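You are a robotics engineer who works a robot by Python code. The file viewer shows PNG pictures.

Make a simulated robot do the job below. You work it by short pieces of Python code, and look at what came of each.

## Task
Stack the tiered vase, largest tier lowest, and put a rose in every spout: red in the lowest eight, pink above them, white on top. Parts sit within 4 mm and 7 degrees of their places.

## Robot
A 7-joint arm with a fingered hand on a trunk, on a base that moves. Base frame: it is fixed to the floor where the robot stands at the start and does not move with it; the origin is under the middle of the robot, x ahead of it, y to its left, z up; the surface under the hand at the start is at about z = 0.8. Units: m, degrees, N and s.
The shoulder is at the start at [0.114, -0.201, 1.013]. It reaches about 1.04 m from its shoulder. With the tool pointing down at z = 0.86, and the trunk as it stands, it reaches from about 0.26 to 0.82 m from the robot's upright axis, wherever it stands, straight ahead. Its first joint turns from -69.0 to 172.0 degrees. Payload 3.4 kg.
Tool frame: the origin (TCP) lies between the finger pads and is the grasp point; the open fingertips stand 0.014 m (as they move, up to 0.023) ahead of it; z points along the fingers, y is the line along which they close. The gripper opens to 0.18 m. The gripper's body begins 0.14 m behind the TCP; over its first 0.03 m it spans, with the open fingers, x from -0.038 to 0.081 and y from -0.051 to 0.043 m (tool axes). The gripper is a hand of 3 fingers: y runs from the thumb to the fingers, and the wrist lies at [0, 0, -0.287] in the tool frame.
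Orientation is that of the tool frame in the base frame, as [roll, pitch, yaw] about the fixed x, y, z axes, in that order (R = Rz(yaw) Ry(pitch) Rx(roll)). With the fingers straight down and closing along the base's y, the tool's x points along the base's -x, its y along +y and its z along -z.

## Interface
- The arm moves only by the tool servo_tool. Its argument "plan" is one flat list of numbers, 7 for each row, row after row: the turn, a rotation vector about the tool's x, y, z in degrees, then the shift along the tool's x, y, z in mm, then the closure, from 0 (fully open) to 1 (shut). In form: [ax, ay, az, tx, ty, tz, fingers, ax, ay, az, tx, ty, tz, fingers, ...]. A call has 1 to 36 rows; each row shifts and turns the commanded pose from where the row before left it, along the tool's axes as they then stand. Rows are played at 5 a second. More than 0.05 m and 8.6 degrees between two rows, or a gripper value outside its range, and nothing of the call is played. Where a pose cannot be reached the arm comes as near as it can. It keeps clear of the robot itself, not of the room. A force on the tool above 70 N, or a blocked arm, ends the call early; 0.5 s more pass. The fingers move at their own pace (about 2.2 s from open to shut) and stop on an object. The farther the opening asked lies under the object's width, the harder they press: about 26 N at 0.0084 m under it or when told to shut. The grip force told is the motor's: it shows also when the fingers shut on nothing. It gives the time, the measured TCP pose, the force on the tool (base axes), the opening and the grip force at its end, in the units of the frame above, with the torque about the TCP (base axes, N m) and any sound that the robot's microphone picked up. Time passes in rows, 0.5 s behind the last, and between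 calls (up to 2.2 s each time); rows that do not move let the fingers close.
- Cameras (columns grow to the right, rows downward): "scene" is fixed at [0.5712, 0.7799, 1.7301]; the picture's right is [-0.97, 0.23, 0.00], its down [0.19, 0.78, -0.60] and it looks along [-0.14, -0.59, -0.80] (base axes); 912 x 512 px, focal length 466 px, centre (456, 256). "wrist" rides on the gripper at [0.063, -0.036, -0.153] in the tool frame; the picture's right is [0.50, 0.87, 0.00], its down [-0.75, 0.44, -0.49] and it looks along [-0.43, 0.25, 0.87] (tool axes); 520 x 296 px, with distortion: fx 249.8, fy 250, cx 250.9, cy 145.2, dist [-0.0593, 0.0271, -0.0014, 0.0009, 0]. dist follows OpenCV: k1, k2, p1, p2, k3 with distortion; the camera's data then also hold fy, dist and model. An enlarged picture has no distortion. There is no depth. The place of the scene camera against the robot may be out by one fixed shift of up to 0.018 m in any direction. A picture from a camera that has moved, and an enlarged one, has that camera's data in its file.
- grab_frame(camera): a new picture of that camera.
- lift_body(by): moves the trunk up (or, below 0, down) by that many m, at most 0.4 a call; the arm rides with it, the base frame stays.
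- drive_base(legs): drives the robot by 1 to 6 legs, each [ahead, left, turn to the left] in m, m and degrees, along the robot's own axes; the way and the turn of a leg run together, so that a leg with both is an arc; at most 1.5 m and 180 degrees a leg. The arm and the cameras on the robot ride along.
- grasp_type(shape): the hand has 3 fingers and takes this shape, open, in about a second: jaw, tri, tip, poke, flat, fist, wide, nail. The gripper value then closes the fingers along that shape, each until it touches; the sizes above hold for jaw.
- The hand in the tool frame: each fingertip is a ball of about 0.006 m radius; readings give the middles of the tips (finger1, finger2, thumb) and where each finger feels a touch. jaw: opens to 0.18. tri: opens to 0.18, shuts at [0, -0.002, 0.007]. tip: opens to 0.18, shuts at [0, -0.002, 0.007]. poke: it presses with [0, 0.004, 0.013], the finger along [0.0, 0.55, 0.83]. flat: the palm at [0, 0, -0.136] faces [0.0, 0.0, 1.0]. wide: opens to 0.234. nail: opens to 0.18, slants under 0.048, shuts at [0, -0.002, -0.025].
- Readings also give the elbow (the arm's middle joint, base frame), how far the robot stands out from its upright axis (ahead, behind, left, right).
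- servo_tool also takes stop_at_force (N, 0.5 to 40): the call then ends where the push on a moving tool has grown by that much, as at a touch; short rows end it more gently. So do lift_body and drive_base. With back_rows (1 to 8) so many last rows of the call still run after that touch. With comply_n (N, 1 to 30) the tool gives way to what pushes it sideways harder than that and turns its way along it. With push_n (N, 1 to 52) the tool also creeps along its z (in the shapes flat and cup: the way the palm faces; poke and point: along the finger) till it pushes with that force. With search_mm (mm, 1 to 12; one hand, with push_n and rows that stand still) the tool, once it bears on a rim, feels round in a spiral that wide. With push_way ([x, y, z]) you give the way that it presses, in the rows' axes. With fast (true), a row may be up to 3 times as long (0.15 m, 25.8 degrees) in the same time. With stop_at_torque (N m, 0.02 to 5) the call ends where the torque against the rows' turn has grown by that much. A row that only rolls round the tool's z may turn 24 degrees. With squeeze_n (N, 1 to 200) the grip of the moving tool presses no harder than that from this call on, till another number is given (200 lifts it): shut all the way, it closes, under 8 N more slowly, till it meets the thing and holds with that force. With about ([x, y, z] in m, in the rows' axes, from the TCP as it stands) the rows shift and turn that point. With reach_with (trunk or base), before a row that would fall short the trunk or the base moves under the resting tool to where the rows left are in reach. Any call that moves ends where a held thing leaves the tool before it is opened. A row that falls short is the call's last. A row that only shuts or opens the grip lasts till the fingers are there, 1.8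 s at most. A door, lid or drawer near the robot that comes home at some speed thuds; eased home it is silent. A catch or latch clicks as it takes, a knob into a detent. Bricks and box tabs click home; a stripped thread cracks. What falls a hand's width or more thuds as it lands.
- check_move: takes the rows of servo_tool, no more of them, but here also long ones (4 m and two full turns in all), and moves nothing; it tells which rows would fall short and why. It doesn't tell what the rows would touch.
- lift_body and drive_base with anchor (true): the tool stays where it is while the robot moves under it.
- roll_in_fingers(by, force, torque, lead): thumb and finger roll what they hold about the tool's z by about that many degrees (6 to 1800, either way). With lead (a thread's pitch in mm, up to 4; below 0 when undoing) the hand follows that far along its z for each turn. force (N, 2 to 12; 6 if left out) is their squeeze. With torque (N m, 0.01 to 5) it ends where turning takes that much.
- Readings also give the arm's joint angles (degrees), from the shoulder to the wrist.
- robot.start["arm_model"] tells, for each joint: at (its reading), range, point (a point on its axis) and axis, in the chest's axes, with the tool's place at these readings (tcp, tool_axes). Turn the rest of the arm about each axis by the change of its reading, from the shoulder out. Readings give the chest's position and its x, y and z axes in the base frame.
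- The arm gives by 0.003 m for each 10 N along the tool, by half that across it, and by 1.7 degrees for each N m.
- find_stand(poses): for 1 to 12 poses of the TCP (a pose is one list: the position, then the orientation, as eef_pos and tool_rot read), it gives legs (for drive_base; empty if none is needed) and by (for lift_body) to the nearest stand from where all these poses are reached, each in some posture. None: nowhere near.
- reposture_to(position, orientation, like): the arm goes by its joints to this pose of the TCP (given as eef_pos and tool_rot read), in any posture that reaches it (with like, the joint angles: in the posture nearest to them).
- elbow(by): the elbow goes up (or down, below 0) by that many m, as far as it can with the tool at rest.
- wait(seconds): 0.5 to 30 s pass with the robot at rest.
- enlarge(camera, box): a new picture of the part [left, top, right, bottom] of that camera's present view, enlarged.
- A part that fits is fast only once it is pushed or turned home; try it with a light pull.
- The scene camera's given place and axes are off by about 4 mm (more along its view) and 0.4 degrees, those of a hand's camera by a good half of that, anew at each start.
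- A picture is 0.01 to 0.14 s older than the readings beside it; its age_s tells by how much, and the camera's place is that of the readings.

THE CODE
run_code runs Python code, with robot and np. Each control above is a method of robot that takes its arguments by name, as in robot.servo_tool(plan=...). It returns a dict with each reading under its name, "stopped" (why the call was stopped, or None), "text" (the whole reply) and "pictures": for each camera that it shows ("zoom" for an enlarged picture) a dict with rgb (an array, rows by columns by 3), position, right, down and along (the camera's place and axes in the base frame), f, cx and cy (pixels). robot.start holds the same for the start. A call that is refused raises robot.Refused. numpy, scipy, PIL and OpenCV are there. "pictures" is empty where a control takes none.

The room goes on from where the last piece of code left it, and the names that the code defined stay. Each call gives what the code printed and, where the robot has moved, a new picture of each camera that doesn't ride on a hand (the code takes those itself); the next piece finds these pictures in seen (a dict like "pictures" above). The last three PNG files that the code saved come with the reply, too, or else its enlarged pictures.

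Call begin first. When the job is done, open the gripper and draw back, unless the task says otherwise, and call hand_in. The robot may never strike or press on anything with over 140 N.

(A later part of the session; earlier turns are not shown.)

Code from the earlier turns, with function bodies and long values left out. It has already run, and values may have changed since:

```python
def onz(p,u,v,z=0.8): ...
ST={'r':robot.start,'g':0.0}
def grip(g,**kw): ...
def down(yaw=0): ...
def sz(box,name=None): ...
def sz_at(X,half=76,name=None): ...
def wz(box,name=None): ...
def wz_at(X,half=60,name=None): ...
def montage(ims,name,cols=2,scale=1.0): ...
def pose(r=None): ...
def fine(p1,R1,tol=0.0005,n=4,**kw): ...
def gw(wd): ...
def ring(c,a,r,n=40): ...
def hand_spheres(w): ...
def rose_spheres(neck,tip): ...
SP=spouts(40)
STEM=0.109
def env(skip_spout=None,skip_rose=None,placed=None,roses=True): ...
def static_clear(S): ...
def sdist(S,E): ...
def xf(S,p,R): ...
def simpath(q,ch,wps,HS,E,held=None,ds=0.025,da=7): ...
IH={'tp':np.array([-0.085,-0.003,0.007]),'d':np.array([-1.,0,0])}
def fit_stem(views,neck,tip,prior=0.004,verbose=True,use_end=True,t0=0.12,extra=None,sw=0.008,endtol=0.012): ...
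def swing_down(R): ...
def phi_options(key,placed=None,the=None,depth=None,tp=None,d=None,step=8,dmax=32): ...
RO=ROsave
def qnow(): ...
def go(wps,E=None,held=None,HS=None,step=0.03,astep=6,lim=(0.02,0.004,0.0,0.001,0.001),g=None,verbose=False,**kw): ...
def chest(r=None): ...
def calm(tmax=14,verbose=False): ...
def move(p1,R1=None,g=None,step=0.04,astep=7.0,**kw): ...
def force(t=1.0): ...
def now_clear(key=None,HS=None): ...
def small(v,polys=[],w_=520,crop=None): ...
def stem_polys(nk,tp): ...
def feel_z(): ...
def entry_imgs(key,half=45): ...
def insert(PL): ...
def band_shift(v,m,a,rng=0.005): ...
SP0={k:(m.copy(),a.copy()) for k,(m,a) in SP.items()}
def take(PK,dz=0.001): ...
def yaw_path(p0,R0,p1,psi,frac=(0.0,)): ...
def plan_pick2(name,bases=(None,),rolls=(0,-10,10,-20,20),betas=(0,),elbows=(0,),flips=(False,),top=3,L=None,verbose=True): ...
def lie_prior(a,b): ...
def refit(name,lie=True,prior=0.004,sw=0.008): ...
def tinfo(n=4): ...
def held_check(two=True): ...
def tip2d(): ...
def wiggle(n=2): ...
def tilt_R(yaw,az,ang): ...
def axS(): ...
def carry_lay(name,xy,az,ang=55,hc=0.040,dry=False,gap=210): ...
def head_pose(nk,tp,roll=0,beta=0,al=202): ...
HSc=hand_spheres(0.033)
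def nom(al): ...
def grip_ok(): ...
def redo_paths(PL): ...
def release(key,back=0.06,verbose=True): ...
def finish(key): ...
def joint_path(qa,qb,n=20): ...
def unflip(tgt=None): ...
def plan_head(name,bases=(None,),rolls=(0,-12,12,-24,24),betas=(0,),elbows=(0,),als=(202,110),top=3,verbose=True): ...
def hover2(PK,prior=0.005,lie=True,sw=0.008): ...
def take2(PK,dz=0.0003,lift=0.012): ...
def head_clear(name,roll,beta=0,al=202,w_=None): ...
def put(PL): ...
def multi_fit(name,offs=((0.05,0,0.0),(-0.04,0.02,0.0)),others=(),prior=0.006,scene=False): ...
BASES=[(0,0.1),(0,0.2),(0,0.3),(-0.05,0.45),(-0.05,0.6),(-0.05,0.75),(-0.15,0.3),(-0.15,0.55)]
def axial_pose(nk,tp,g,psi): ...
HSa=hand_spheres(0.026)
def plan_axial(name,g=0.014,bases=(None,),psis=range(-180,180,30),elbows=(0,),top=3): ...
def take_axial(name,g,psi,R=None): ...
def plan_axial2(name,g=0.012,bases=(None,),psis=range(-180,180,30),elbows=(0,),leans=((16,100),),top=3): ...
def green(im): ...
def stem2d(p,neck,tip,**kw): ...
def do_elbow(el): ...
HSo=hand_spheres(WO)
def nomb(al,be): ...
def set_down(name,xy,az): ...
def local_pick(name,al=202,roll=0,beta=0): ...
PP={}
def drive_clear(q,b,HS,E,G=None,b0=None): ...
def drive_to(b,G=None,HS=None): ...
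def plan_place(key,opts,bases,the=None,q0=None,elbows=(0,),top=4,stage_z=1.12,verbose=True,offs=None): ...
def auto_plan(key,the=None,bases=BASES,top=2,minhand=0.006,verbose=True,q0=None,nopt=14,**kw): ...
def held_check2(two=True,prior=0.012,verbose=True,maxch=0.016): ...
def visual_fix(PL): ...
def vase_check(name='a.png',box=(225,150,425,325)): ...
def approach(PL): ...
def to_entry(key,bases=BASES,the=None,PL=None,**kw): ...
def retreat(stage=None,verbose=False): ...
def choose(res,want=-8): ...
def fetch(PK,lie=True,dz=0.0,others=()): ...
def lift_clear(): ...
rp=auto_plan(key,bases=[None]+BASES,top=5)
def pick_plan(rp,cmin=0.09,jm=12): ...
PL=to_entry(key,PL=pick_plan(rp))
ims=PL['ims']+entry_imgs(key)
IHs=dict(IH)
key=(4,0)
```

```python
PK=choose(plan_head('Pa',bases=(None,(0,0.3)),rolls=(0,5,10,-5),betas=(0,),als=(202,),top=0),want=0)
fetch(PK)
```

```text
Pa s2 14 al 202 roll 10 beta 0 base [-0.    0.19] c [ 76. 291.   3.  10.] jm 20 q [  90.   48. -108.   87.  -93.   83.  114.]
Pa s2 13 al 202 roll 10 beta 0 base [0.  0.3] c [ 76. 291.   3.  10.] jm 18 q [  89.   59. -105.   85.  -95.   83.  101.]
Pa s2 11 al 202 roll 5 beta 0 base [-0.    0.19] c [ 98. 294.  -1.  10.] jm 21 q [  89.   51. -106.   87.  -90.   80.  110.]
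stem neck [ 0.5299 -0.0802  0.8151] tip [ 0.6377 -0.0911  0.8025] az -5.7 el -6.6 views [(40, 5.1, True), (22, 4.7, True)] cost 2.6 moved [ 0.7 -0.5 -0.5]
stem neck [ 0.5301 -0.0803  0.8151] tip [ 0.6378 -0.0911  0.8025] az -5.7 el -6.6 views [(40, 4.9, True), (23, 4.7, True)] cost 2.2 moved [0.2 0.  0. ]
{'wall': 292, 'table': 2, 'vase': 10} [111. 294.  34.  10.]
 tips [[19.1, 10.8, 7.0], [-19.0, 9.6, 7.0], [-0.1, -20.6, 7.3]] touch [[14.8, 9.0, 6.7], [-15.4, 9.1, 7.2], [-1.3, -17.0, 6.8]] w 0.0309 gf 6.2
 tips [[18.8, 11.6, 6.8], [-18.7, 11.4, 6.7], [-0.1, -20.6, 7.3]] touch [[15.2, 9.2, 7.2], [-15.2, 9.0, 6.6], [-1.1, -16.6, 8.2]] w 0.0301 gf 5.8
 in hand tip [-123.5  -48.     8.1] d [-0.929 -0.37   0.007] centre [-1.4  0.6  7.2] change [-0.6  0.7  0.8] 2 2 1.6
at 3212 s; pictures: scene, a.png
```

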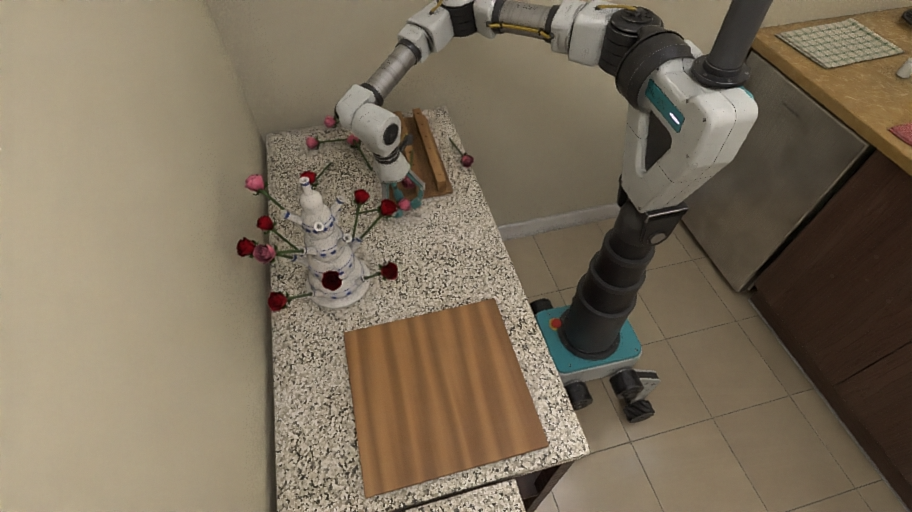

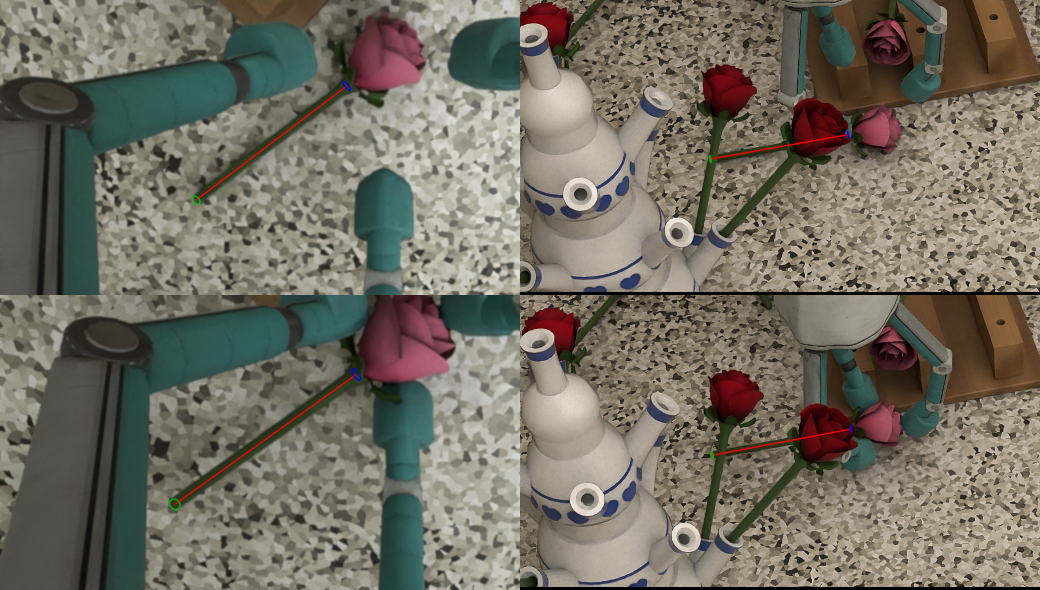

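```python
RO.pop('Pa'); lift_clear(); key=(4,0); rp=auto_plan(key,the=32,bases=[None,(0,0.3),(-0.05,0.45),(0,0.1),(-0.15,0.3),(-0.05,0.55)],top=6,nopt=20)
print(chest()[0],ST['r']['trunk travel left (down, up)'])
```

```text
lift c [112. 298.  28.  20.  30.] jm 14
(4, 0) sc 25 phi -32 -32 base [-0.    0.19] via None of (0.36, -0.05) c [142.  21. 313.  44.  23.] far 37 jm 13 q [  81.   43.  -60.   71.  -82.   56. -115.]
(4, 0) sc 25 phi -40 -40 base [-0.    0.19] via None of (0.36, -0.05) c [126.  21. 313.  35.  23.] far 38 jm 13 q [  78.   41.  -56.   63.  -72.   60. -128.]
(4, 0) sc 25 phi -48 -48 base [-0.    0.19] via None of (0.36, -0.05) c [108.  21. 311.  25.  23.] far 41 jm 13 q [  76.   37.  -54.   52.  -63.   66. -141.]
(4, 0) sc 25 phi -32 -32 base [0.  0.1] via None of (0.36, -0.05) c [127.  21. 311.  44.  23.] far 45 jm 13 q [  83.   36.  -63.   74.  -90.   54. -103.]
(4, 0) sc 25 phi -40 -40 base [0.  0.1] via None of (0.36, -0.05) c [117.  21. 310.  35.  23.] far 48 jm 13 q [  79.   35.  -58.   67.  -79.   55. -118.]
(4, 0) sc 25 phi -48 -48 base [0.  0.1] via None of (0.36, -0.05) c [100.  21. 310.  25.  23.] far 51 jm 13 q [  76.   32.  -54.   59.  -69.   59. -132.]
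[0.0107 0.1889 1.247 ] [-0.354, 0.189]
at 3220 s; pictures: scene
```

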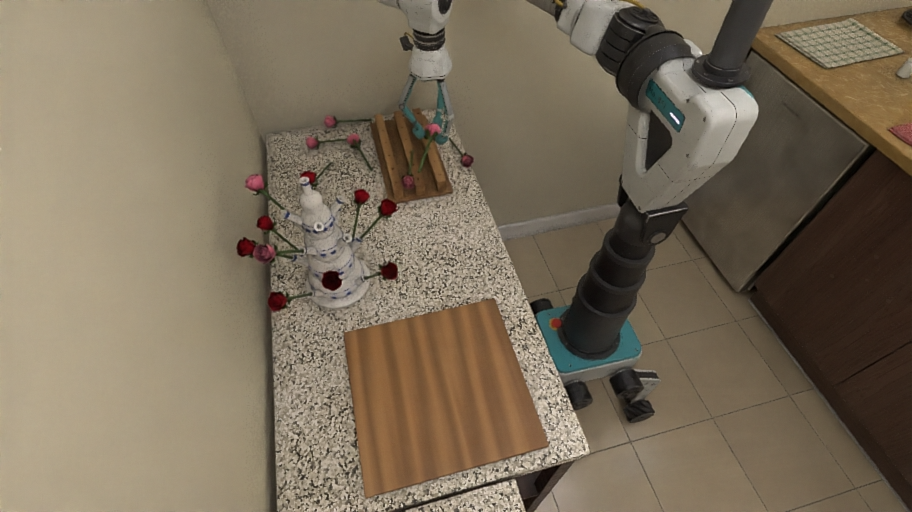

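```python
PL=to_entry(key,PL=rp[0]); visual_fix(PL); ims=PL['ims']+entry_imgs(key); montage(ims,'a.png')
```

```text
tips [[18.5, 10.8, 7.3], [-18.1, 11.3, 7.0], [-0.1, -20.6, 7.3]] touch [[15.2, 8.8, 7.0], [-15.0, 8.8, 7.2], [-0.9, -17.0, 7.5]] w 0.0302 gf 6.0
 tips [[18.7, 10.8, 7.2], [-18.1, 11.3, 7.0], [-0.3, -20.1, 6.8]] touch [[14.8, 9.9, 7.2], [-15.0, 9.1, 6.8], [-0.8, -16.2, 6.7]] w 0.031 gf 5.8
 in hand tip [-122.2  -48.7    5.1] d [-0.928 -0.372 -0.011] centre [-0.1  0.3  6.6] change [ 1.4 -0.7 -2.9] 2 2 0.4
 in hand tip [-122.5  -46.3    5.8] d [-0.935 -0.354 -0.009] centre [0.5 0.3 7. ] change [-0.3  2.4  0.6] 2 2 0.7
 clear [155.  29. 352.  70.] q [  81.1   39.4  -63.1   69.1  -82.8   44.7 -117.3]
 in hand tip [-122.6  -46.6    7.8] d [-0.934 -0.357  0.006] centre [0.2 0.3 7.1] change [-0.1 -0.4  2.1] 2 2 1.0
 mouth shift (array([1.7, 4.6]), 0.63)
at 3256 s; pictures: scene, a.png
```

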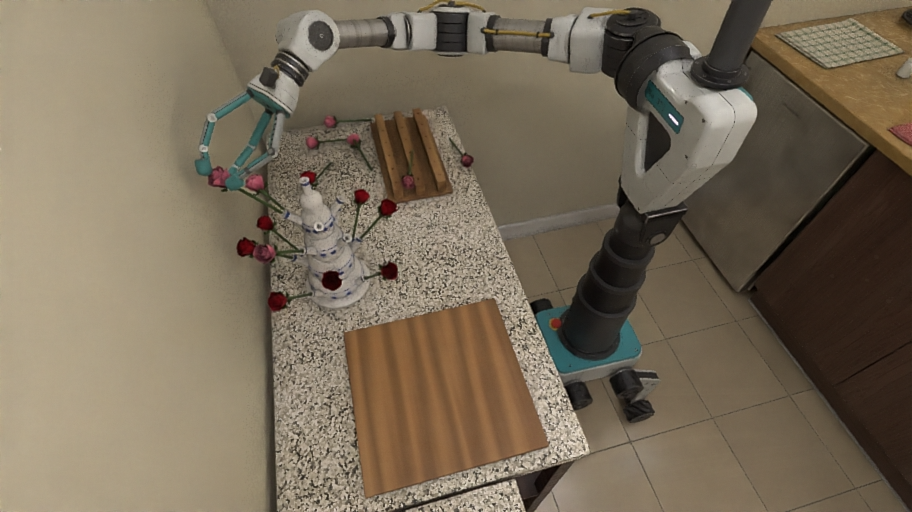

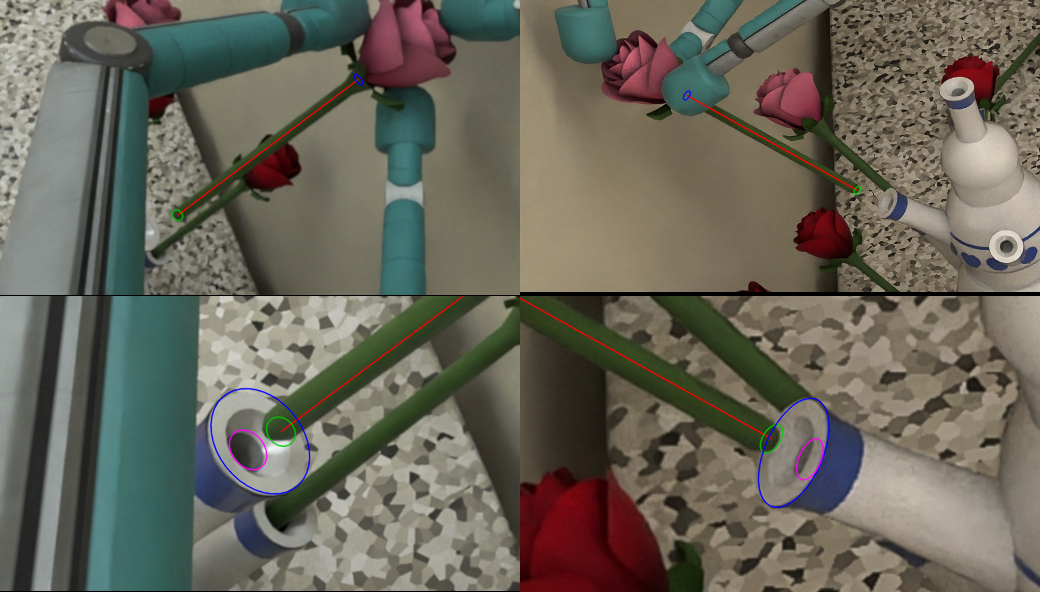

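```python
if put(PL):
    for n_ in ('Pd','Pg','Ph','Pe'):
        r_=plan_head(n_,bases=(None,(0,0.3),(-0.15,0.35)),rolls=(0,-10,10,-18),betas=(0,-8,8),als=(202,108),top=0)
        if r_: PP[n_]=choose(r_)
```

```text
bottom at 33.1 axial 2.51 lateral 0.34 clear [145.  36. 311.  41.]
 placed: views 2 off axis 3.0 deg tilt 42.8
 retreat c [ 174.   64.  286.   56. 1000.] jm 15
Pd s2 13 al 202 roll 0 beta 0 base [-0.    0.19] c [44. 78.  7.  8.] jm 16 q [ 81.  58. -91.  45. -91.  76. -50.]
Pd s2 12 al 202 roll 0 beta 8 base [-0.    0.19] c [78. 89.  4. 12.] jm 17 q [  83.   60.  -94.   55. -100.   73.  -39.]
Pd s2 11 al 202 roll 0 beta 8 base [0.  0.3] c [83. 89.  4. 12.] jm 17 q [ 80.  57. -90.  32. -96.  71. -60.]
Pg s2 17 al 202 roll 0 beta -8 base [-0.    0.19] c [123. 334.   5.  80.] jm 13 q [  81.   65.  -87.   98.  -99.   87. -153.]
Pg s2 12 al 202 roll 0 beta 0 base [-0.    0.19] c [107. 319.   3.  89.] jm 14 q [  79.   70.  -85.   98.  -93.   80. -158.]
Pg s2 12 al 202 roll 10 beta -8 base [-0.    0.19] c [131. 296.   1.  70.] jm 9 q [  81.   60.  -87.   87.  -92.   93. -160.]
Ph s2 16 al 202 roll 10 beta -8 base [-0.15  0.35] c [199. 275.   8.  81.] jm 16 q [  90.   76. -106.   72.  -88.   82.  143.]
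Ph s2 13 al 202 roll 10 beta 0 base [-0.15  0.35] c [162. 249.   5.  75.] jm 15 q [  87.   74. -104.   64.  -80.   84.  135.]
Ph s2 12 al 202 roll 0 beta 8 base [-0.15  0.35] c [107. 196.   7.  84.] jm 16 q [  84.   80. -104.   64.  -68.   77.  126.]
Pe s2 8 al 202 roll -10 beta 8 base [-0.    0.19] c [52. 74.  3. 39.] jm 14 q [  79.   41.  -82.   16.  -95.   63. -137.]
Pe s2 5 al 202 roll -18 beta 8 base [-0.    0.19] c [77. 85. -1. 38.] jm 16 q [  80.   44.  -86.   28. -105.   62. -123.]
Pe s2 1 al 108 roll -10 beta 8 base [-0.    0.19] c [52. 62.  1. 45.] jm 14 q [ 80.  41. -86.  16. -91.  63. -43.]
at 3295 s; pictures: scene, a.png
```

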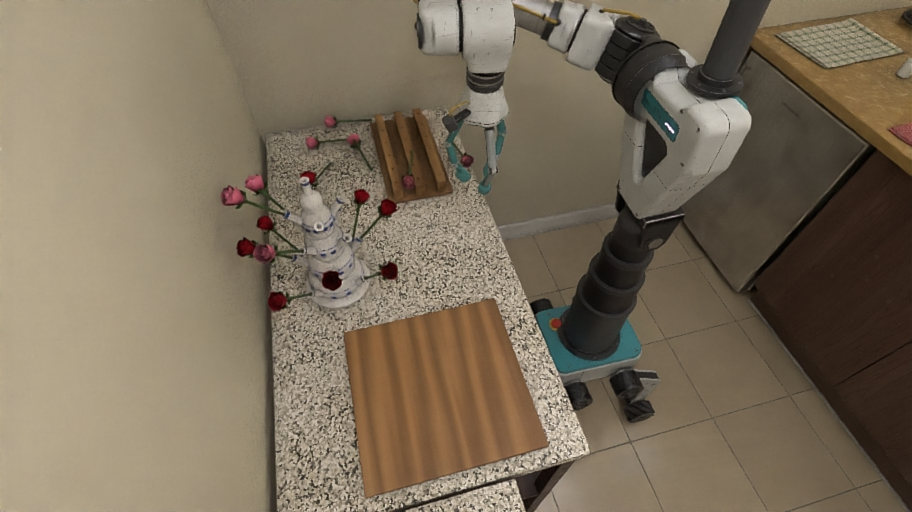

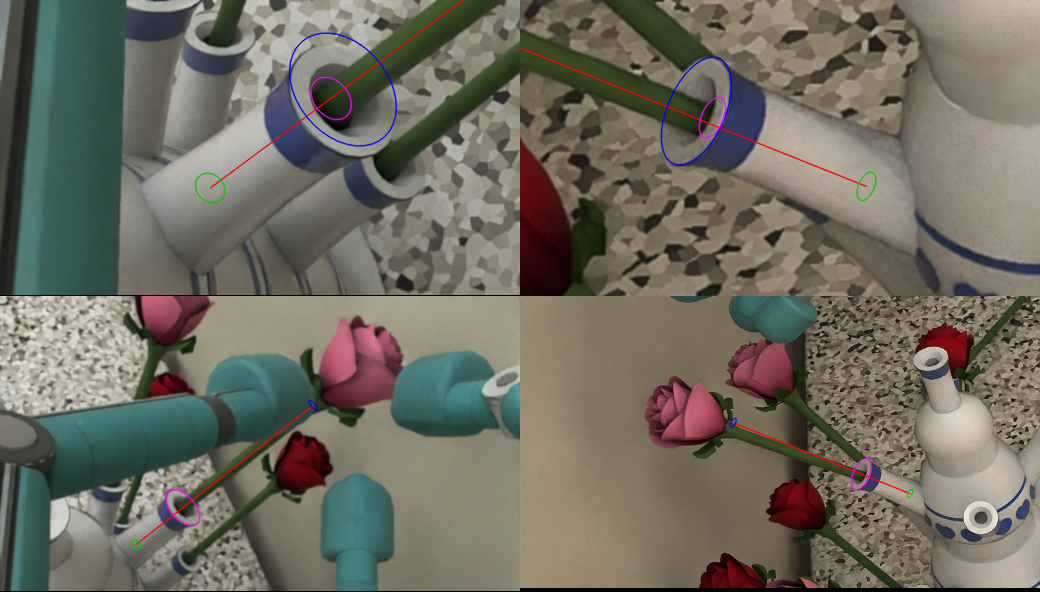

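```python
PK=PP['Pg']; ims=hover2(PK,lie=False); ims+=refit('Pg',lie=False); print(head_clear('Pg',PK['roll'],PK['beta'],PK['al']),qnow())
nk,tp=RO['Pg']; pg,Rg=head_pose(nk,tp,PK['roll'],PK['beta'],PK['al']); B=xf(HSo,pg,Rg); nb=len(HSo)
tips=[B[i] for i in range(nb) if abs(HSo[i,2]-0.007)<1e-6]; print(np.round(tips,3))
z=wz([110,20,410,190]); ims=[small(z,[ring(t[:3],np.array([0,0,1.]),0.008) for t in tips]+stem_polys(nk,tp),w_=1040)]; montage(ims,'a.png',cols=1)
```

```text
stem neck [ 0.4791 -0.1633  0.8542] tip [ 0.4509 -0.2683  0.8466] az -105.0 el -4.0 views [(40, 4.6, True), (39, 4.3, True)] cost 0.6 moved [0.9 0.9 1.2]
stem neck [ 0.479 -0.163  0.855] tip [ 0.4509 -0.268   0.8468] az -105.0 el -4.3 views [(40, 4.6, True), (39, 4.3, True)] cost 0.4 moved [0.  0.2 0.2]
{'wall': 334, 'table': 6, 'vase': 83} [  80.5   64.8  -80.6   99.9  -98.2   93.2 -151.6]
[[ 0.498 -0.111  0.855  0.007]
 [ 0.505 -0.168  0.858  0.007]
 [ 0.452 -0.145  0.857  0.007]]
at 3308 s; pictures: scene, a.png
```

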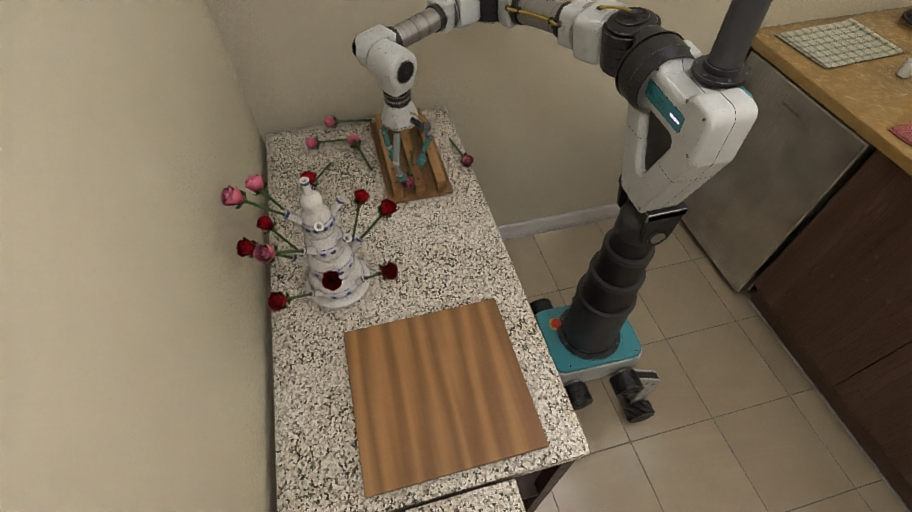

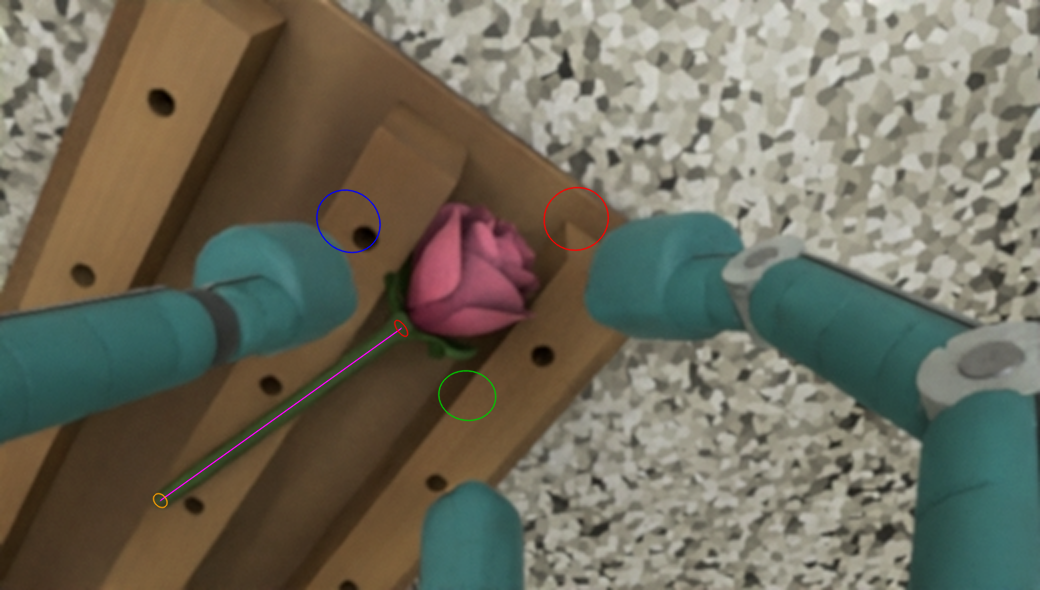

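```python
ims=take2(PK,dz=0.0); montage(ims,'a.png'); RO.pop('Pg'); lift_clear(); key=(3,1); rp=auto_plan(key,bases=[None]+BASES,top=5)
```

```text
tips [[16.9, 9.3, 6.5], [-18.2, 11.1, 7.2], [-0.4, -19.4, 7.1]] touch [[13.2, 8.3, 6.5], [-14.7, 9.2, 8.0], [-1.0, -15.2, 7.8]] w 0.0274 gf 6.0
 tips [[16.9, 9.3, 6.5], [-19.4, 10.7, 7.0], [0.4, -18.1, 6.8]] touch [[13.4, 9.2, 7.3], [-14.8, 10.2, 6.6], [-1.0, -13.8, 7.8]] w 0.0281 gf 4.5
 in hand tip [-122.5  -44.6   26.9] d [-0.929 -0.338  0.149] centre [-0.3 -0.1  7.3] change [-2.   4.3  1.9] 2 2 1.9
 lift c [ 97. 293.  53.  92.  41.] jm 10
(3, 1) sc 21 phi 80 80 base [0.  0.1] via None of (0.36, -0.05) c [ 61. 253. 230.  32.  31.] far 36 jm 9 q [  54.   57.  -58.  120. -111.   22. -147.]
(3, 1) sc 20 phi 104 104 base [-0.15  0.3 ] via None of (0.36, -0.05) c [140. 258. 208.  35.  22.] far 40 jm 9 q [  48.   65.  -56.  103. -140.   -6. -117.]
(3, 1) sc 20 phi 88 88 base [-0.    0.19] via None of (0.36, -0.05) c [102. 255. 223.  37.  24.] far 24 jm 9 q [  59.   72.  -70.  122. -113.    3. -142.]
(3, 1) sc 20 phi 88 88 base [-0.    0.19] via None of (0.36, -0.25) c [ 87. 255. 223.  37.  26.] far 39 jm 8 q [  63.   72.  -72.  123. -125.    4. -128.]
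(3, 1) sc 20 phi 88 88 base [0.  0.2] via None of (0.36, -0.25) c [ 93. 255. 223.  37.  26.] far 38 jm 8 q [  66.   74.  -76.  123. -123.    2. -129.]
at 3342 s; pictures: scene, a.png
```

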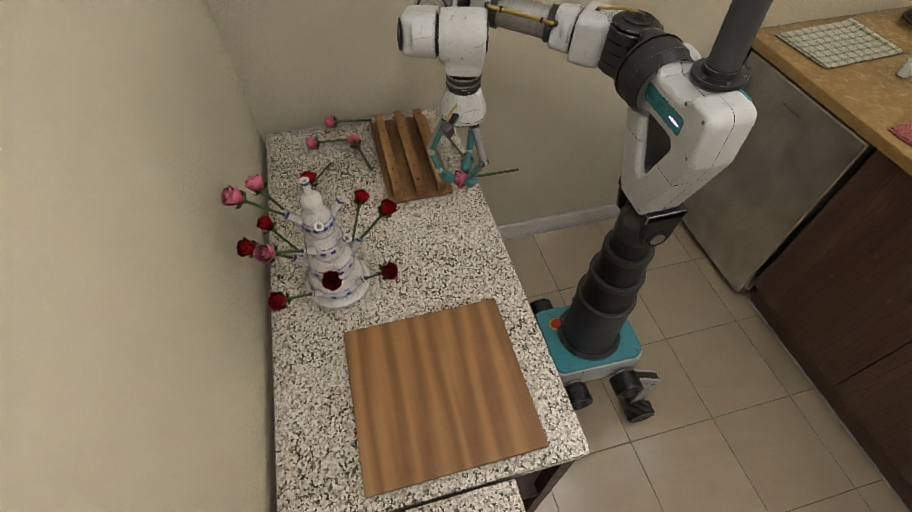

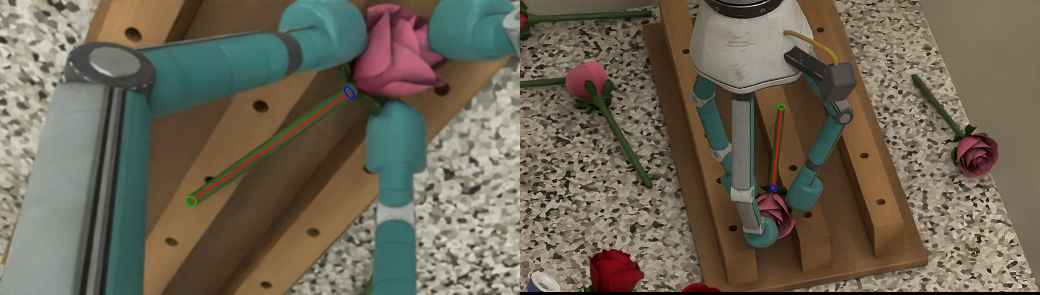

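```python
o=[x for x in phi_options(key,dmax=0) if x[0]>0.012 and abs(x[2])<=104]
rp=plan_place(key,[(x[1],x[2]) for x in o[:12]],[None,(-0.1,0.15),(-0.2,0.15),(-0.2,0.25),(-0.1,0.3),(-0.25,0.4),(-0.1,0.45)],top=0,stage_z=1.08)
rq=[r for r in rp if abs(r['q'][5])>14 and r['c'][0]>0.07]
for r in rq[:5]: pick_plan([r])
```

```text
use phi 96 base [-0.1   0.15] via None c [104. 257. 216.  41.  15.] far 27 jm 12 q [  50.   54.  -55.  115. -151.   15. -111.]
use phi 96 base [-0.1   0.15] via 1 c [ 88. 257. 216.  41.  30.] far 45 jm 6 q [  51.   54.  -55.  115. -151.   15. -110.]
use phi 96 base [-0.    0.19] via None c [ 84. 257. 216.  41.  14.] far 29 jm 0 q [  35.   67.  -43.  133. -164.   17.  -95.]
use phi 96 base [-0.    0.19] via None c [102. 257. 216.  41.  14.] far 14 jm 0 q [  35.   67.  -43.  133. -164.   17.  -95.]
use phi 104 base [-0.1   0.15] via None c [111. 258. 208.  35.  12.] far 24 jm 0 q [  32.   45.  -38.  119. -164.   21. -111.]
at 3342 s; pictures: none, as the robot has not moved
```

```python
for r in rp[:4]: pick_plan([r])
PL=to_entry(key,PL=pick_plan(rp)); visual_fix(PL); ims=PL['ims']+entry_imgs(key); montage(ims,'a.png')
```

```text
use phi 88 base [-0.    0.19] via None c [ 86. 255. 223.  37.  23.] far 34 jm 11 q [  64.   72.  -73.  123. -127.    4. -126.]
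use phi 88 base [-0.1   0.15] via None c [ 67. 255. 223.  37.  23.] far 36 jm 11 q [  80.   58.  -93.  105. -100.   -3. -150.]
use phi 96 base [-0.2   0.15] via 1 c [ 99. 257. 216.  41.  29.] far 42 jm 11 q [  69.   48.  -77.   91. -120.   -1. -135.]
use phi 96 base [-0.2   0.15] via 1 c [ 45. 257. 216.  41.  27.] far 41 jm 12 q [  69.   48.  -76.   91. -126.    0. -129.]
use phi 96 base [-0.1   0.15] via None c [104. 257. 216.  41.  15.] far 27 jm 12 q [  50.   54.  -55.  115. -151.   15. -111.]
 base [-0.0987, 0.1501, 0.5] None
 tips [[16.7, 9.9, 7.0], [-19.4, 10.7, 7.0], [0.4, -18.1, 6.8]] touch [[13.2, 8.8, 6.8], [-15.0, 10.8, 6.8], [-1.0, -14.0, 7.8]] w 0.0284 gf 5.9
 tips [[16.7, 9.9, 7.0], [-19.4, 10.7, 7.0], [0.4, -18.1, 6.8]] touch [[12.8, 9.4, 6.6], [-14.9, 9.6, 8.2], [-0.8, -14.0, 7.8]] w 0.0274 gf 5.2
 in hand tip [-122.   -43.5   31.8] d [-0.926 -0.332  0.179] centre [-0.2  0.1  8.2] change [0.5 1.  4.8] 2 2 6.1
 in hand tip [-121.1  -44.5   32.8] d [-0.923 -0.332  0.195] centre [ 0.3 -0.9  7.1] change [ 1. -1.  1.] 1 1 0.7
  >> heard: thud
  >> stopped in row 1: the held thing left the tool; the commanded pose is now the measured one
 clear [169. 276. 248.  76.] q [  54.6   44.3  -53.3  113.1 -150.1   27.6 -113.1]
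Traceback (most recent call last):
  File "code215", line 2, in <module>
    PL=to_entry(key,PL=pick_plan(rp)); visual_fix(PL); ims=PL['ims']+entry_imgs(key); montage(ims,'a.png')
                                       ~~~~~~~~~~^^^^
  File "code199", line 18, in visual_fix
    key=PL['key']; old=(IH['tp'].copy(),IH['d'].copy()); held_check2(prior=0.003,maxch=0.008); w_=0.6 if FS['n']==2 else 0.35
                                                         ~~~~~~~~~~~^^^^^^^^^^^^^^^^^^^^^^^^^
  File "code199", line 13, in held_check2
    montage([small(v,stem_polys(nk0,tp0)+stem_polys(n1,t1)) for v in V],'a.png'); raise RuntimeError('stem in hand not confirmed %s'%f1)
                                                                                  ^^^^^^^^^^^^^^^^^^^^^^^^^^^^^^^^^^^^^^^^^^^^^^^^^^^^^^
RuntimeError: stem in hand not confirmed {'n': 0, 'cost': np.float64(0.03329365047150912), 'ends': 0}
at 3390 s; pictures: scene, a.png
```

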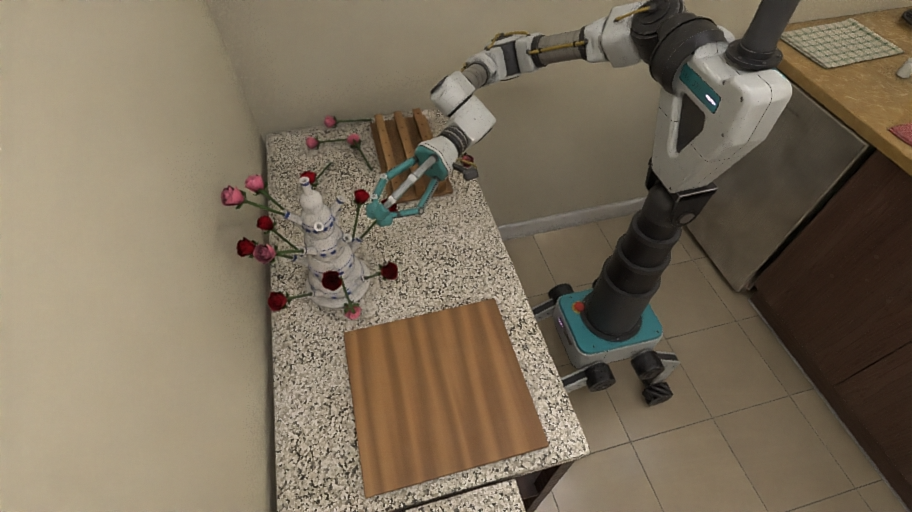

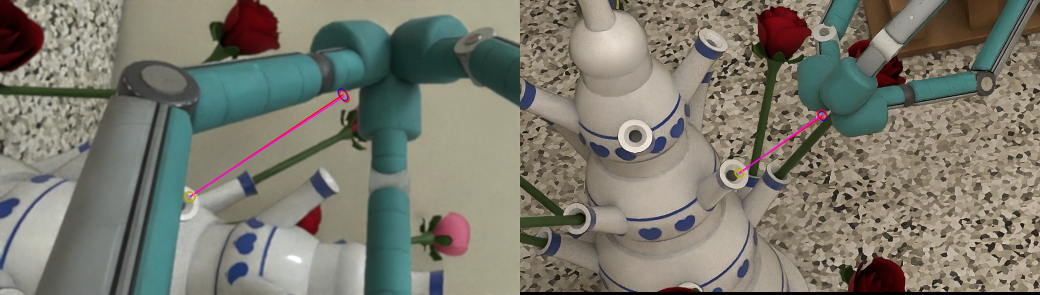

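```python
SP[key]=SP0[key]; grip(gw(0.033)); retreat(); calm(); vase_check('a.png',box=(215,165,425,345))
```

```text
retreat c [ 112.  291.  250.   77. 1000.] jm 14
at 3402 s; pictures: scene, a.png
```

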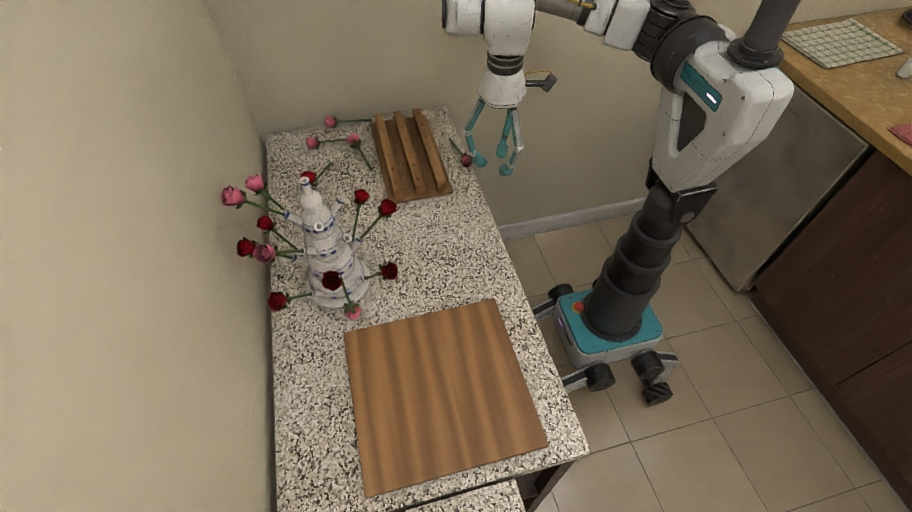

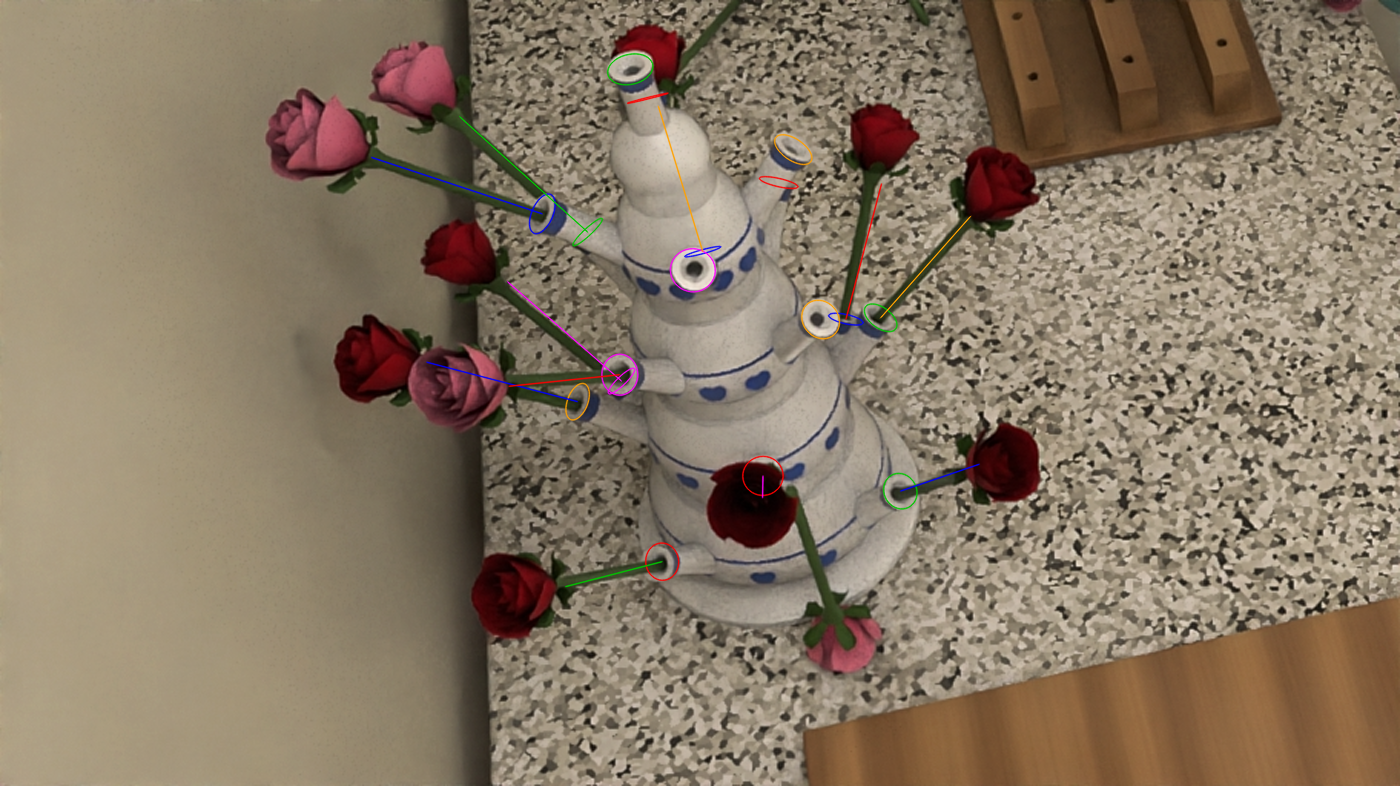

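```python
s=sz([215,165,425,345]); k=s['rgb'].shape[1]/1400
nk=onz(s,833*k,617*k,0.840); tp=onz(s,792*k,490*k,0.9495); print(nk,tp)
c=(nk+tp)/2; RO['Pg']=(np.r_[c[:2],0.840],np.r_[c[:2],0.949])
go([(np.array([0.33,0.05,1.10]),down(swing_down(pose()[1])))],HS=HSc); drive_to((-0.1,0.5),HS=HSc); print(qnow())
best=None
for psi in range(-180,180,30):
    Rv=tilt_R(psi,130,50); pv=c+np.array([np.cos(np.radians(125)),np.sin(np.radians(125)),0])*0.15+[0,0,0.07]
    for Y in yaw_path(*pose(),np.array([0.42,0.40,1.08]),psi):
        r=simpath(qnow(),chest(),Y+[(pv,Rv)],HSc,env())
        if r['ok']: print(psi,(r['c'][:4]*1000).round(0),round(r['jm']),r['q'].round(0))
```

```text
[0.6768 0.2089 0.84  ] [0.6762 0.2065 0.9495]
 base [-0.0969, 0.5102, 0.3] None
[ 100.    41.6  -77.6  108.8  -78.6  104.9 -160.6]
-180 [278. 257. 132.  78.] 10 [ 100.   20. -110.   84. -126.   95.  -25.]
-150 [278. 252. 128.  82.] 10 [  99.   21. -108.   84. -127.   96.  -55.]
-120 [278. 252. 129.  85.] 10 [  98.   21. -107.   84. -128.   97.  -86.]
-90 [276. 258. 134.  79.] 10 [  98.   21. -106.   84. -129.   97. -116.]
-60 [273. 257. 132.  78.] 11 [  97.   22. -104.   84. -130.   98. -147.]
30 [278. 258. 134.  79.] 10 [ 106.   17. -119.   83. -119.   89.  129.]
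60 [278. 257. 132.  78.] 10 [ 105.   18. -117.   83. -120.   91.   98.]
90 [278. 252. 128.  82.] 10 [ 103.   19. -115.   83. -122.   92.   67.]
120 [278. 252. 129.  85.] 10 [ 102.   19. -113.   83. -123.   93.   37.]
150 [278. 258. 134.  79.] 10 [ 101.   20. -111.   83. -125.   94.    6.]
at 3417 s; pictures: scene, 4205_zoom.png
```

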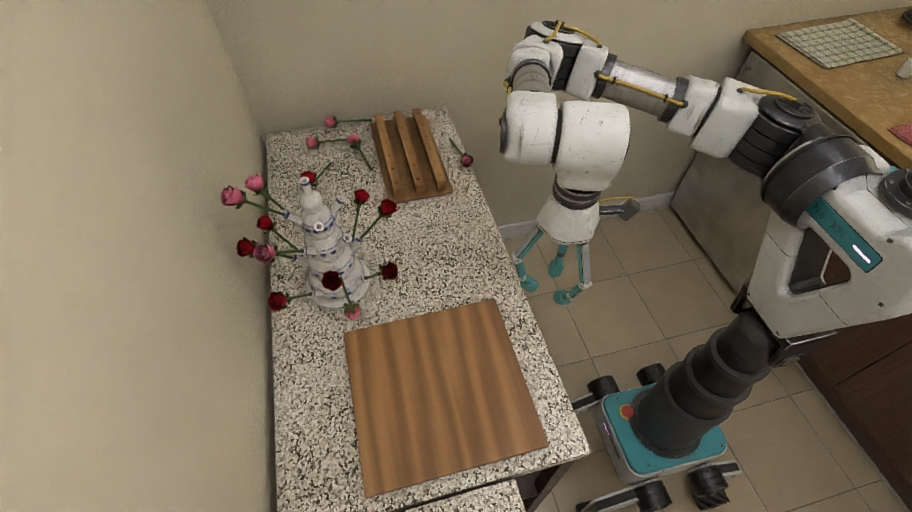

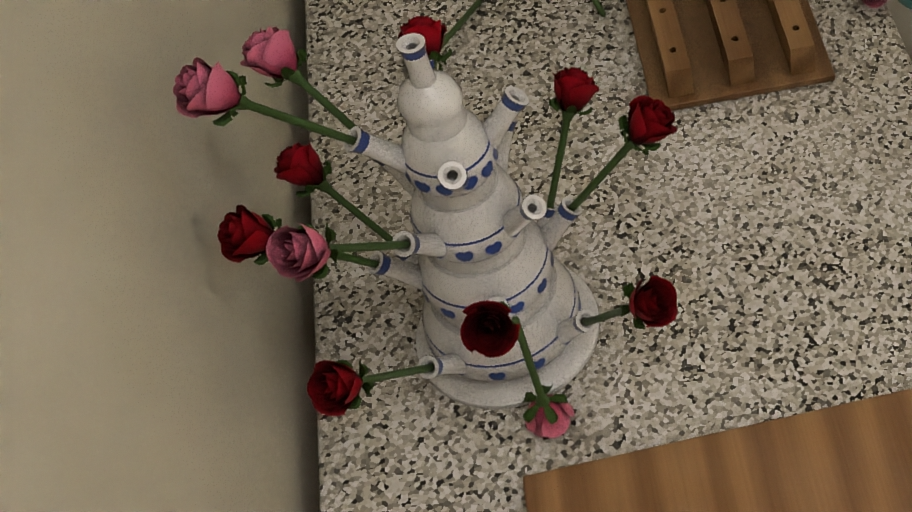

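```python
nk,tp=RO['Pg']; E=env(skip_rose='Pg'); Hh=np.vstack([HSa,[[0,0,-0.287,0.065]]]); RS_=rose_spheres(nk,tp); out=[]
for le in (40,48,56,64):
  for az in range(100,160,8):
    for gap in (90,210,330):
      for g in (0.018,0.03,0.045):
        Rg=tilt_R(az+gap,az,le); pg=nk+[0,0,g]-Rg[:,2]*0.007
        H=np.vstack([xf(Hh,pg-Rg[:,2]*b,Rg) for b in (0,0.015,0.03,0.06,0.1)]); wl,tb=static_clear(H)
        out.append((min(sdist(H,E),tb.min(),wl.min()),le,az,gap,g,sdist(H,E),tb.min(),sdist(H,RS_)))
out.sort(key=lambda o:-o[0])
for o in out[:14]: print('c %.0f'%(o[0]*1000),o[1:5],'env %.0f table %.0f own %.0f'%(o[5]*1000,o[6]*1000,o[7]*1000))
```

```text
c 34 (64, 100, 90, 0.03) env 35 table 34 own -1
c 34 (64, 100, 210, 0.03) env 35 table 34 own -1
c 34 (64, 100, 330, 0.03) env 34 table 34 own -1
c 29 (56, 100, 90, 0.03) env 29 table 41 own 1
c 29 (56, 100, 210, 0.03) env 29 table 41 own 1
c 29 (56, 100, 90, 0.018) env 31 table 29 own -5
c 29 (56, 100, 210, 0.018) env 31 table 29 own -5
c 27 (64, 100, 90, 0.045) env 27 table 49 own -1
c 27 (64, 100, 330, 0.045) env 27 table 49 own -1
c 27 (64, 100, 210, 0.045) env 27 table 49 own -1
c 27 (56, 100, 90, 0.045) env 27 table 55 own 1
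c 27 (56, 100, 210, 0.045) env 27 table 55 own 1
c 25 (64, 108, 90, 0.03) env 25 table 34 own -1
c 25 (64, 108, 210, 0.03) env 25 table 34 own -1
at 3417 s; pictures: none, as the robot has not moved
```

```python
HSb=hand_spheres(0.034); cands=[]
for le,az in ((56,100),(56,106),(60,104)):
  for gap in (90,210):
    psi=az+gap; Rg=tilt_R(psi,az,le); pg=nk+[0,0,0.027]-Rg[:,2]*0.007; h=-Rg[:,2]
    for Y in yaw_path(*pose(),np.array([0.44,0.46,1.08]),psi):
        r=simpath(qnow(),chest(),Y+[(pg+h*0.14,Rg),(pg+h*0.07,Rg),(pg,Rg)],HSb,E)
        if r['ok']: print(le,az,gap,(r['c'][:4]*1000).round(0),round(r['jm']),r['q'].round(0),r['Qs'][-3].round(0)); cands.append((r['jm'],le,az,gap,Y,pg,Rg))
```

```text
56 100 90 [106. 135.  35.  25.] 0 [  80.   -7. -113.    2. -125.   82.  -80.] [  88.  -13. -118.    9. -119.   95.  -77.]
56 106 90 [107. 149.  34.  21.] 10 [  86.    3. -119.   28. -122.   84.  -71.] [  93.   -2. -117.   38. -119.   98.  -66.]
60 104 90 [114. 144.  32.  26.] 10 [  82.   -2. -121.   17. -123.   84.  -73.] [  90.   -8. -119.   27. -121.   98.  -68.]
at 3417 s; pictures: none, as the robot has not moved
```

```python
drive_to((-0.05,0.56),HS=HSc); grip(gw(0.034),squeeze_n=8)
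le,az,gap=58,104,90; psi=az+gap; Rg=tilt_R(psi,az,le); pg=nk+[0,0,0.027]-Rg[:,2]*0.007; h=-Rg[:,2]
for Y in yaw_path(*pose(),np.array([0.44,0.46,1.08]),psi):
    r=simpath(qnow(),chest(),Y+[(pg+h*0.14,Rg),(pg+h*0.07,Rg),(pg,Rg)],HSb,E)
    if r['ok']: print((r['c'][:4]*1000).round(0),round(r['jm']),r['q'].round(0)); break
go(Y+[(pg+h*0.14,Rg)],env(),HS=HSb); calm(); c=(nk+tp)/2; V=[wz_at(c,110)]
go([(pg+h*0.07,Rg)],env(),HS=HSb,step=0.015); calm(); V+=[wz_at(c,130),s]
RO['Pg']=fit_stem(V,nk,tp,prior=0.004,extra=lambda a,b: np.r_[(a[2]-0.840)/0.001,(a[:2]-b[:2])/0.002]); montage([small(v,stem_polys(*RO['Pg'])) for v in V],'a.png'); print(now_clear(HS=HSb))
```

```text
base [-0.0555, 0.5597, -0.0] None
[112. 144.  33.  24.] 10 [  89.   15. -119.   48. -126.   90.  -61.]
stem neck [0.6768 0.2066 0.8396] tip [0.6773 0.2119 0.9485] az 85.1 el 87.2 views [(22, 4.3, False), (30, 4.4, True), (13, 4.1, True)] cost 15.1 moved [ 0.7  4.2 -0.5]
[165. 157.  71.  44.]
at 3459 s; pictures: scene, a.png
```

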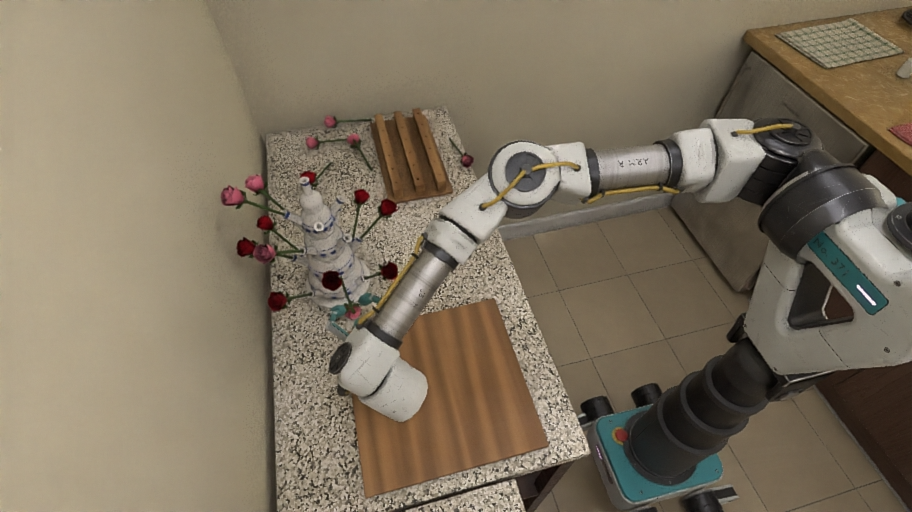

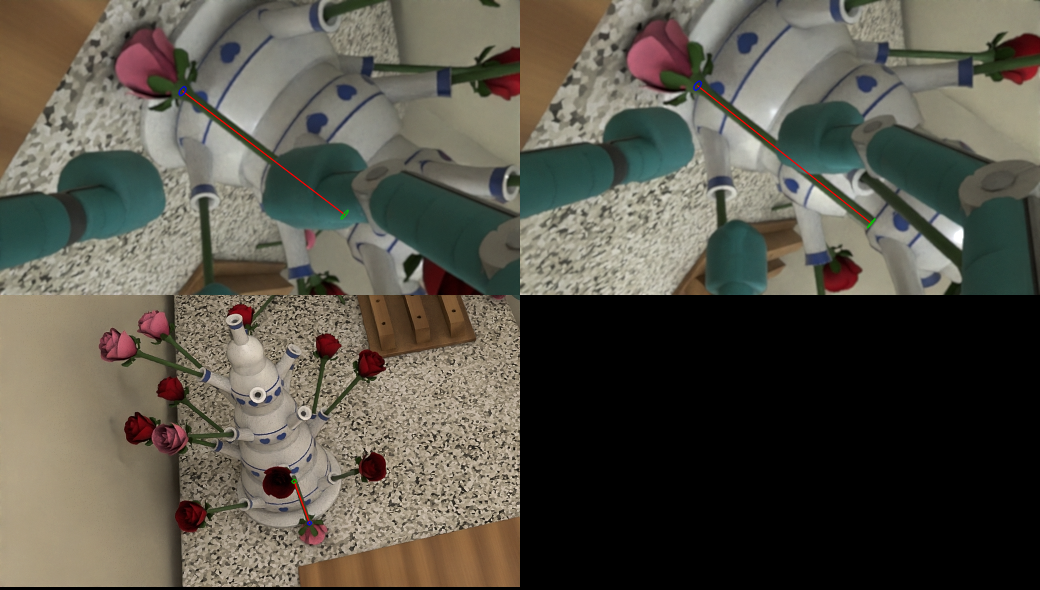

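```python
RO['Pg']=(np.array([0.677,0.208,0.840]),np.array([0.677,0.209,0.949])); nk,tp=RO['Pg']; E=env(skip_rose='Pg'); Hh=np.vstack([HSa,[[0,0,-0.287,0.065]]]); out=[]
for le in (70,76,82):
  for az in range(96,130,6):
    for top in (0,180):
      for g in (0.03,0.04,0.05,0.06):
        Rg=tilt_R(az+top,az,le); pg=nk+[0,0,g]-Rg@np.array([0,-0.003,0.007])
        H=np.vstack([xf(Hh,pg-Rg[:,2]*b+[0,0,u],Rg) for b,u in ((0,0),(0.015,0),(0.03,0),(0.06,0),(0,0.01),(0.02,0.012),(0.04,0.012))]); wl,tb=static_clear(H)
        out.append((min(sdist(H,E),tb.min(),wl.min()),le,az,top,g,sdist(H,E),tb.min()))
out.sort(key=lambda o:-o[0]); n=0
for o in out[:40]:
    c_,le,az,top,g=o[:5]; Rg=tilt_R(az+top,az,le); pg=nk+[0,0,g]-Rg@np.array([0,-0.003,0.007]); h=-Rg[:,2]; p,R=pose()
    r=simpath(qnow(),chest(),[(p-R[:,2]*0.04,R),(pg+h*0.10,Rg),(pg,Rg)],HSa,E)
    if r['ok'] and n<10: n+=1; print('c %.0f'%(o[0]*1000),o[1:5],(r['c'][:4]*1000).round(0),round(r['jm']),r['q'].round(0))
```

```text
c 31 (70, 96, 0, 0.03) [102. 140.  32.  37.] 12 [  79.    1. -117.   22. -136.   94.   25.]
c 30 (70, 102, 0, 0.03) [102. 149.  32.  36.] 10 [  82.    9. -117.   39. -138.   96.   30.]
c 29 (70, 108, 0, 0.03) [102. 157.  32.  34.] 9 [  84.   14. -118.   51. -140.   96.   32.]
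c 27 (70, 114, 0, 0.03) [102. 162.  32.  33.] 9 [  85.   18. -118.   61. -144.   95.   34.]
c 26 (70, 120, 0, 0.03) [102. 162.  32.  27.] 10 [  87.   22. -119.   69. -147.   93.   34.]
c 25 (70, 96, 0, 0.04) [112. 140.  42.  31.] 11 [  80.    3. -117.   25. -135.   96.   26.]
c 25 (70, 102, 180, 0.03) [102. 162.  32.  32.] 13 [  85.    4. -134.   34. -122.   90. -149.]
c 25 (70, 120, 180, 0.03) [103. 162.  32.  32.] 5 [  95.   11. -142.   64. -127.   83. -137.]
c 25 (76, 102, 0, 0.04) [ 83. 149.  33.  31.] 9 [  80.    6. -119.   36. -141.   98.   30.]
c 25 (70, 108, 180, 0.03) [102. 162.  32.  33.] 11 [  89.    7. -136.   47. -123.   88. -144.]
at 3459 s; pictures: none, as the robot has not moved
```

```python
le,az,g=76,104,0.036; Rg=tilt_R(az,az,le); pg=nk+[0,0,g]-Rg@np.array([0,-0.003,0.007]); h=-Rg[:,2]; p,R=pose()
grip(gw(0.028)); go([(p-R[:,2]*0.04,R),(pg+h*0.10,Rg),(pg+h*0.04,Rg)],env(),HS=HSa,step=0.02); calm(); c=(nk+tp)/2
V2=V[:2]+[wz_at(nk+[0,0,0.04],130),s]; RO['Pg']=fit_stem(V2,nk,tp,prior=0.003,t0=0.1,use_end=False,extra=lambda a,b: np.r_[(a[2]-0.840)/0.0005,(a[:2]-b[:2])/0.001]); nk,tp=RO['Pg']
pg=nk+(tp-nk)/STEM*g-Rg@np.array([0,-0.003,0.007]); ims=[small(V2[2],stem_polys(nk,tp))]
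move(pg+h*0.012,Rg,step=0.006); calm(); fine(pg,Rg); calm(); ims+=[small(wz([150,20,370,200]),stem_polys(nk,tp)),small(sz_at(c),stem_polys(nk,tp))]; print(now_clear(HS=HSa),force(1.0)); montage(ims,'a.png')
```

```text
stem neck [0.677  0.2068 0.84  ] tip [0.677  0.2069 0.949 ] az 61.9 el 89.9 views [(22, 4.4, False), (30, 4.5, False), (40, 4.7, False), (14, 4.2, False)] cost 1.8 moved [ 0.  -2.1  0. ]
[ 78. 152.  28.   3.] [0.05 0.15 0.12]
at 3492 s; pictures: scene, a.png
```

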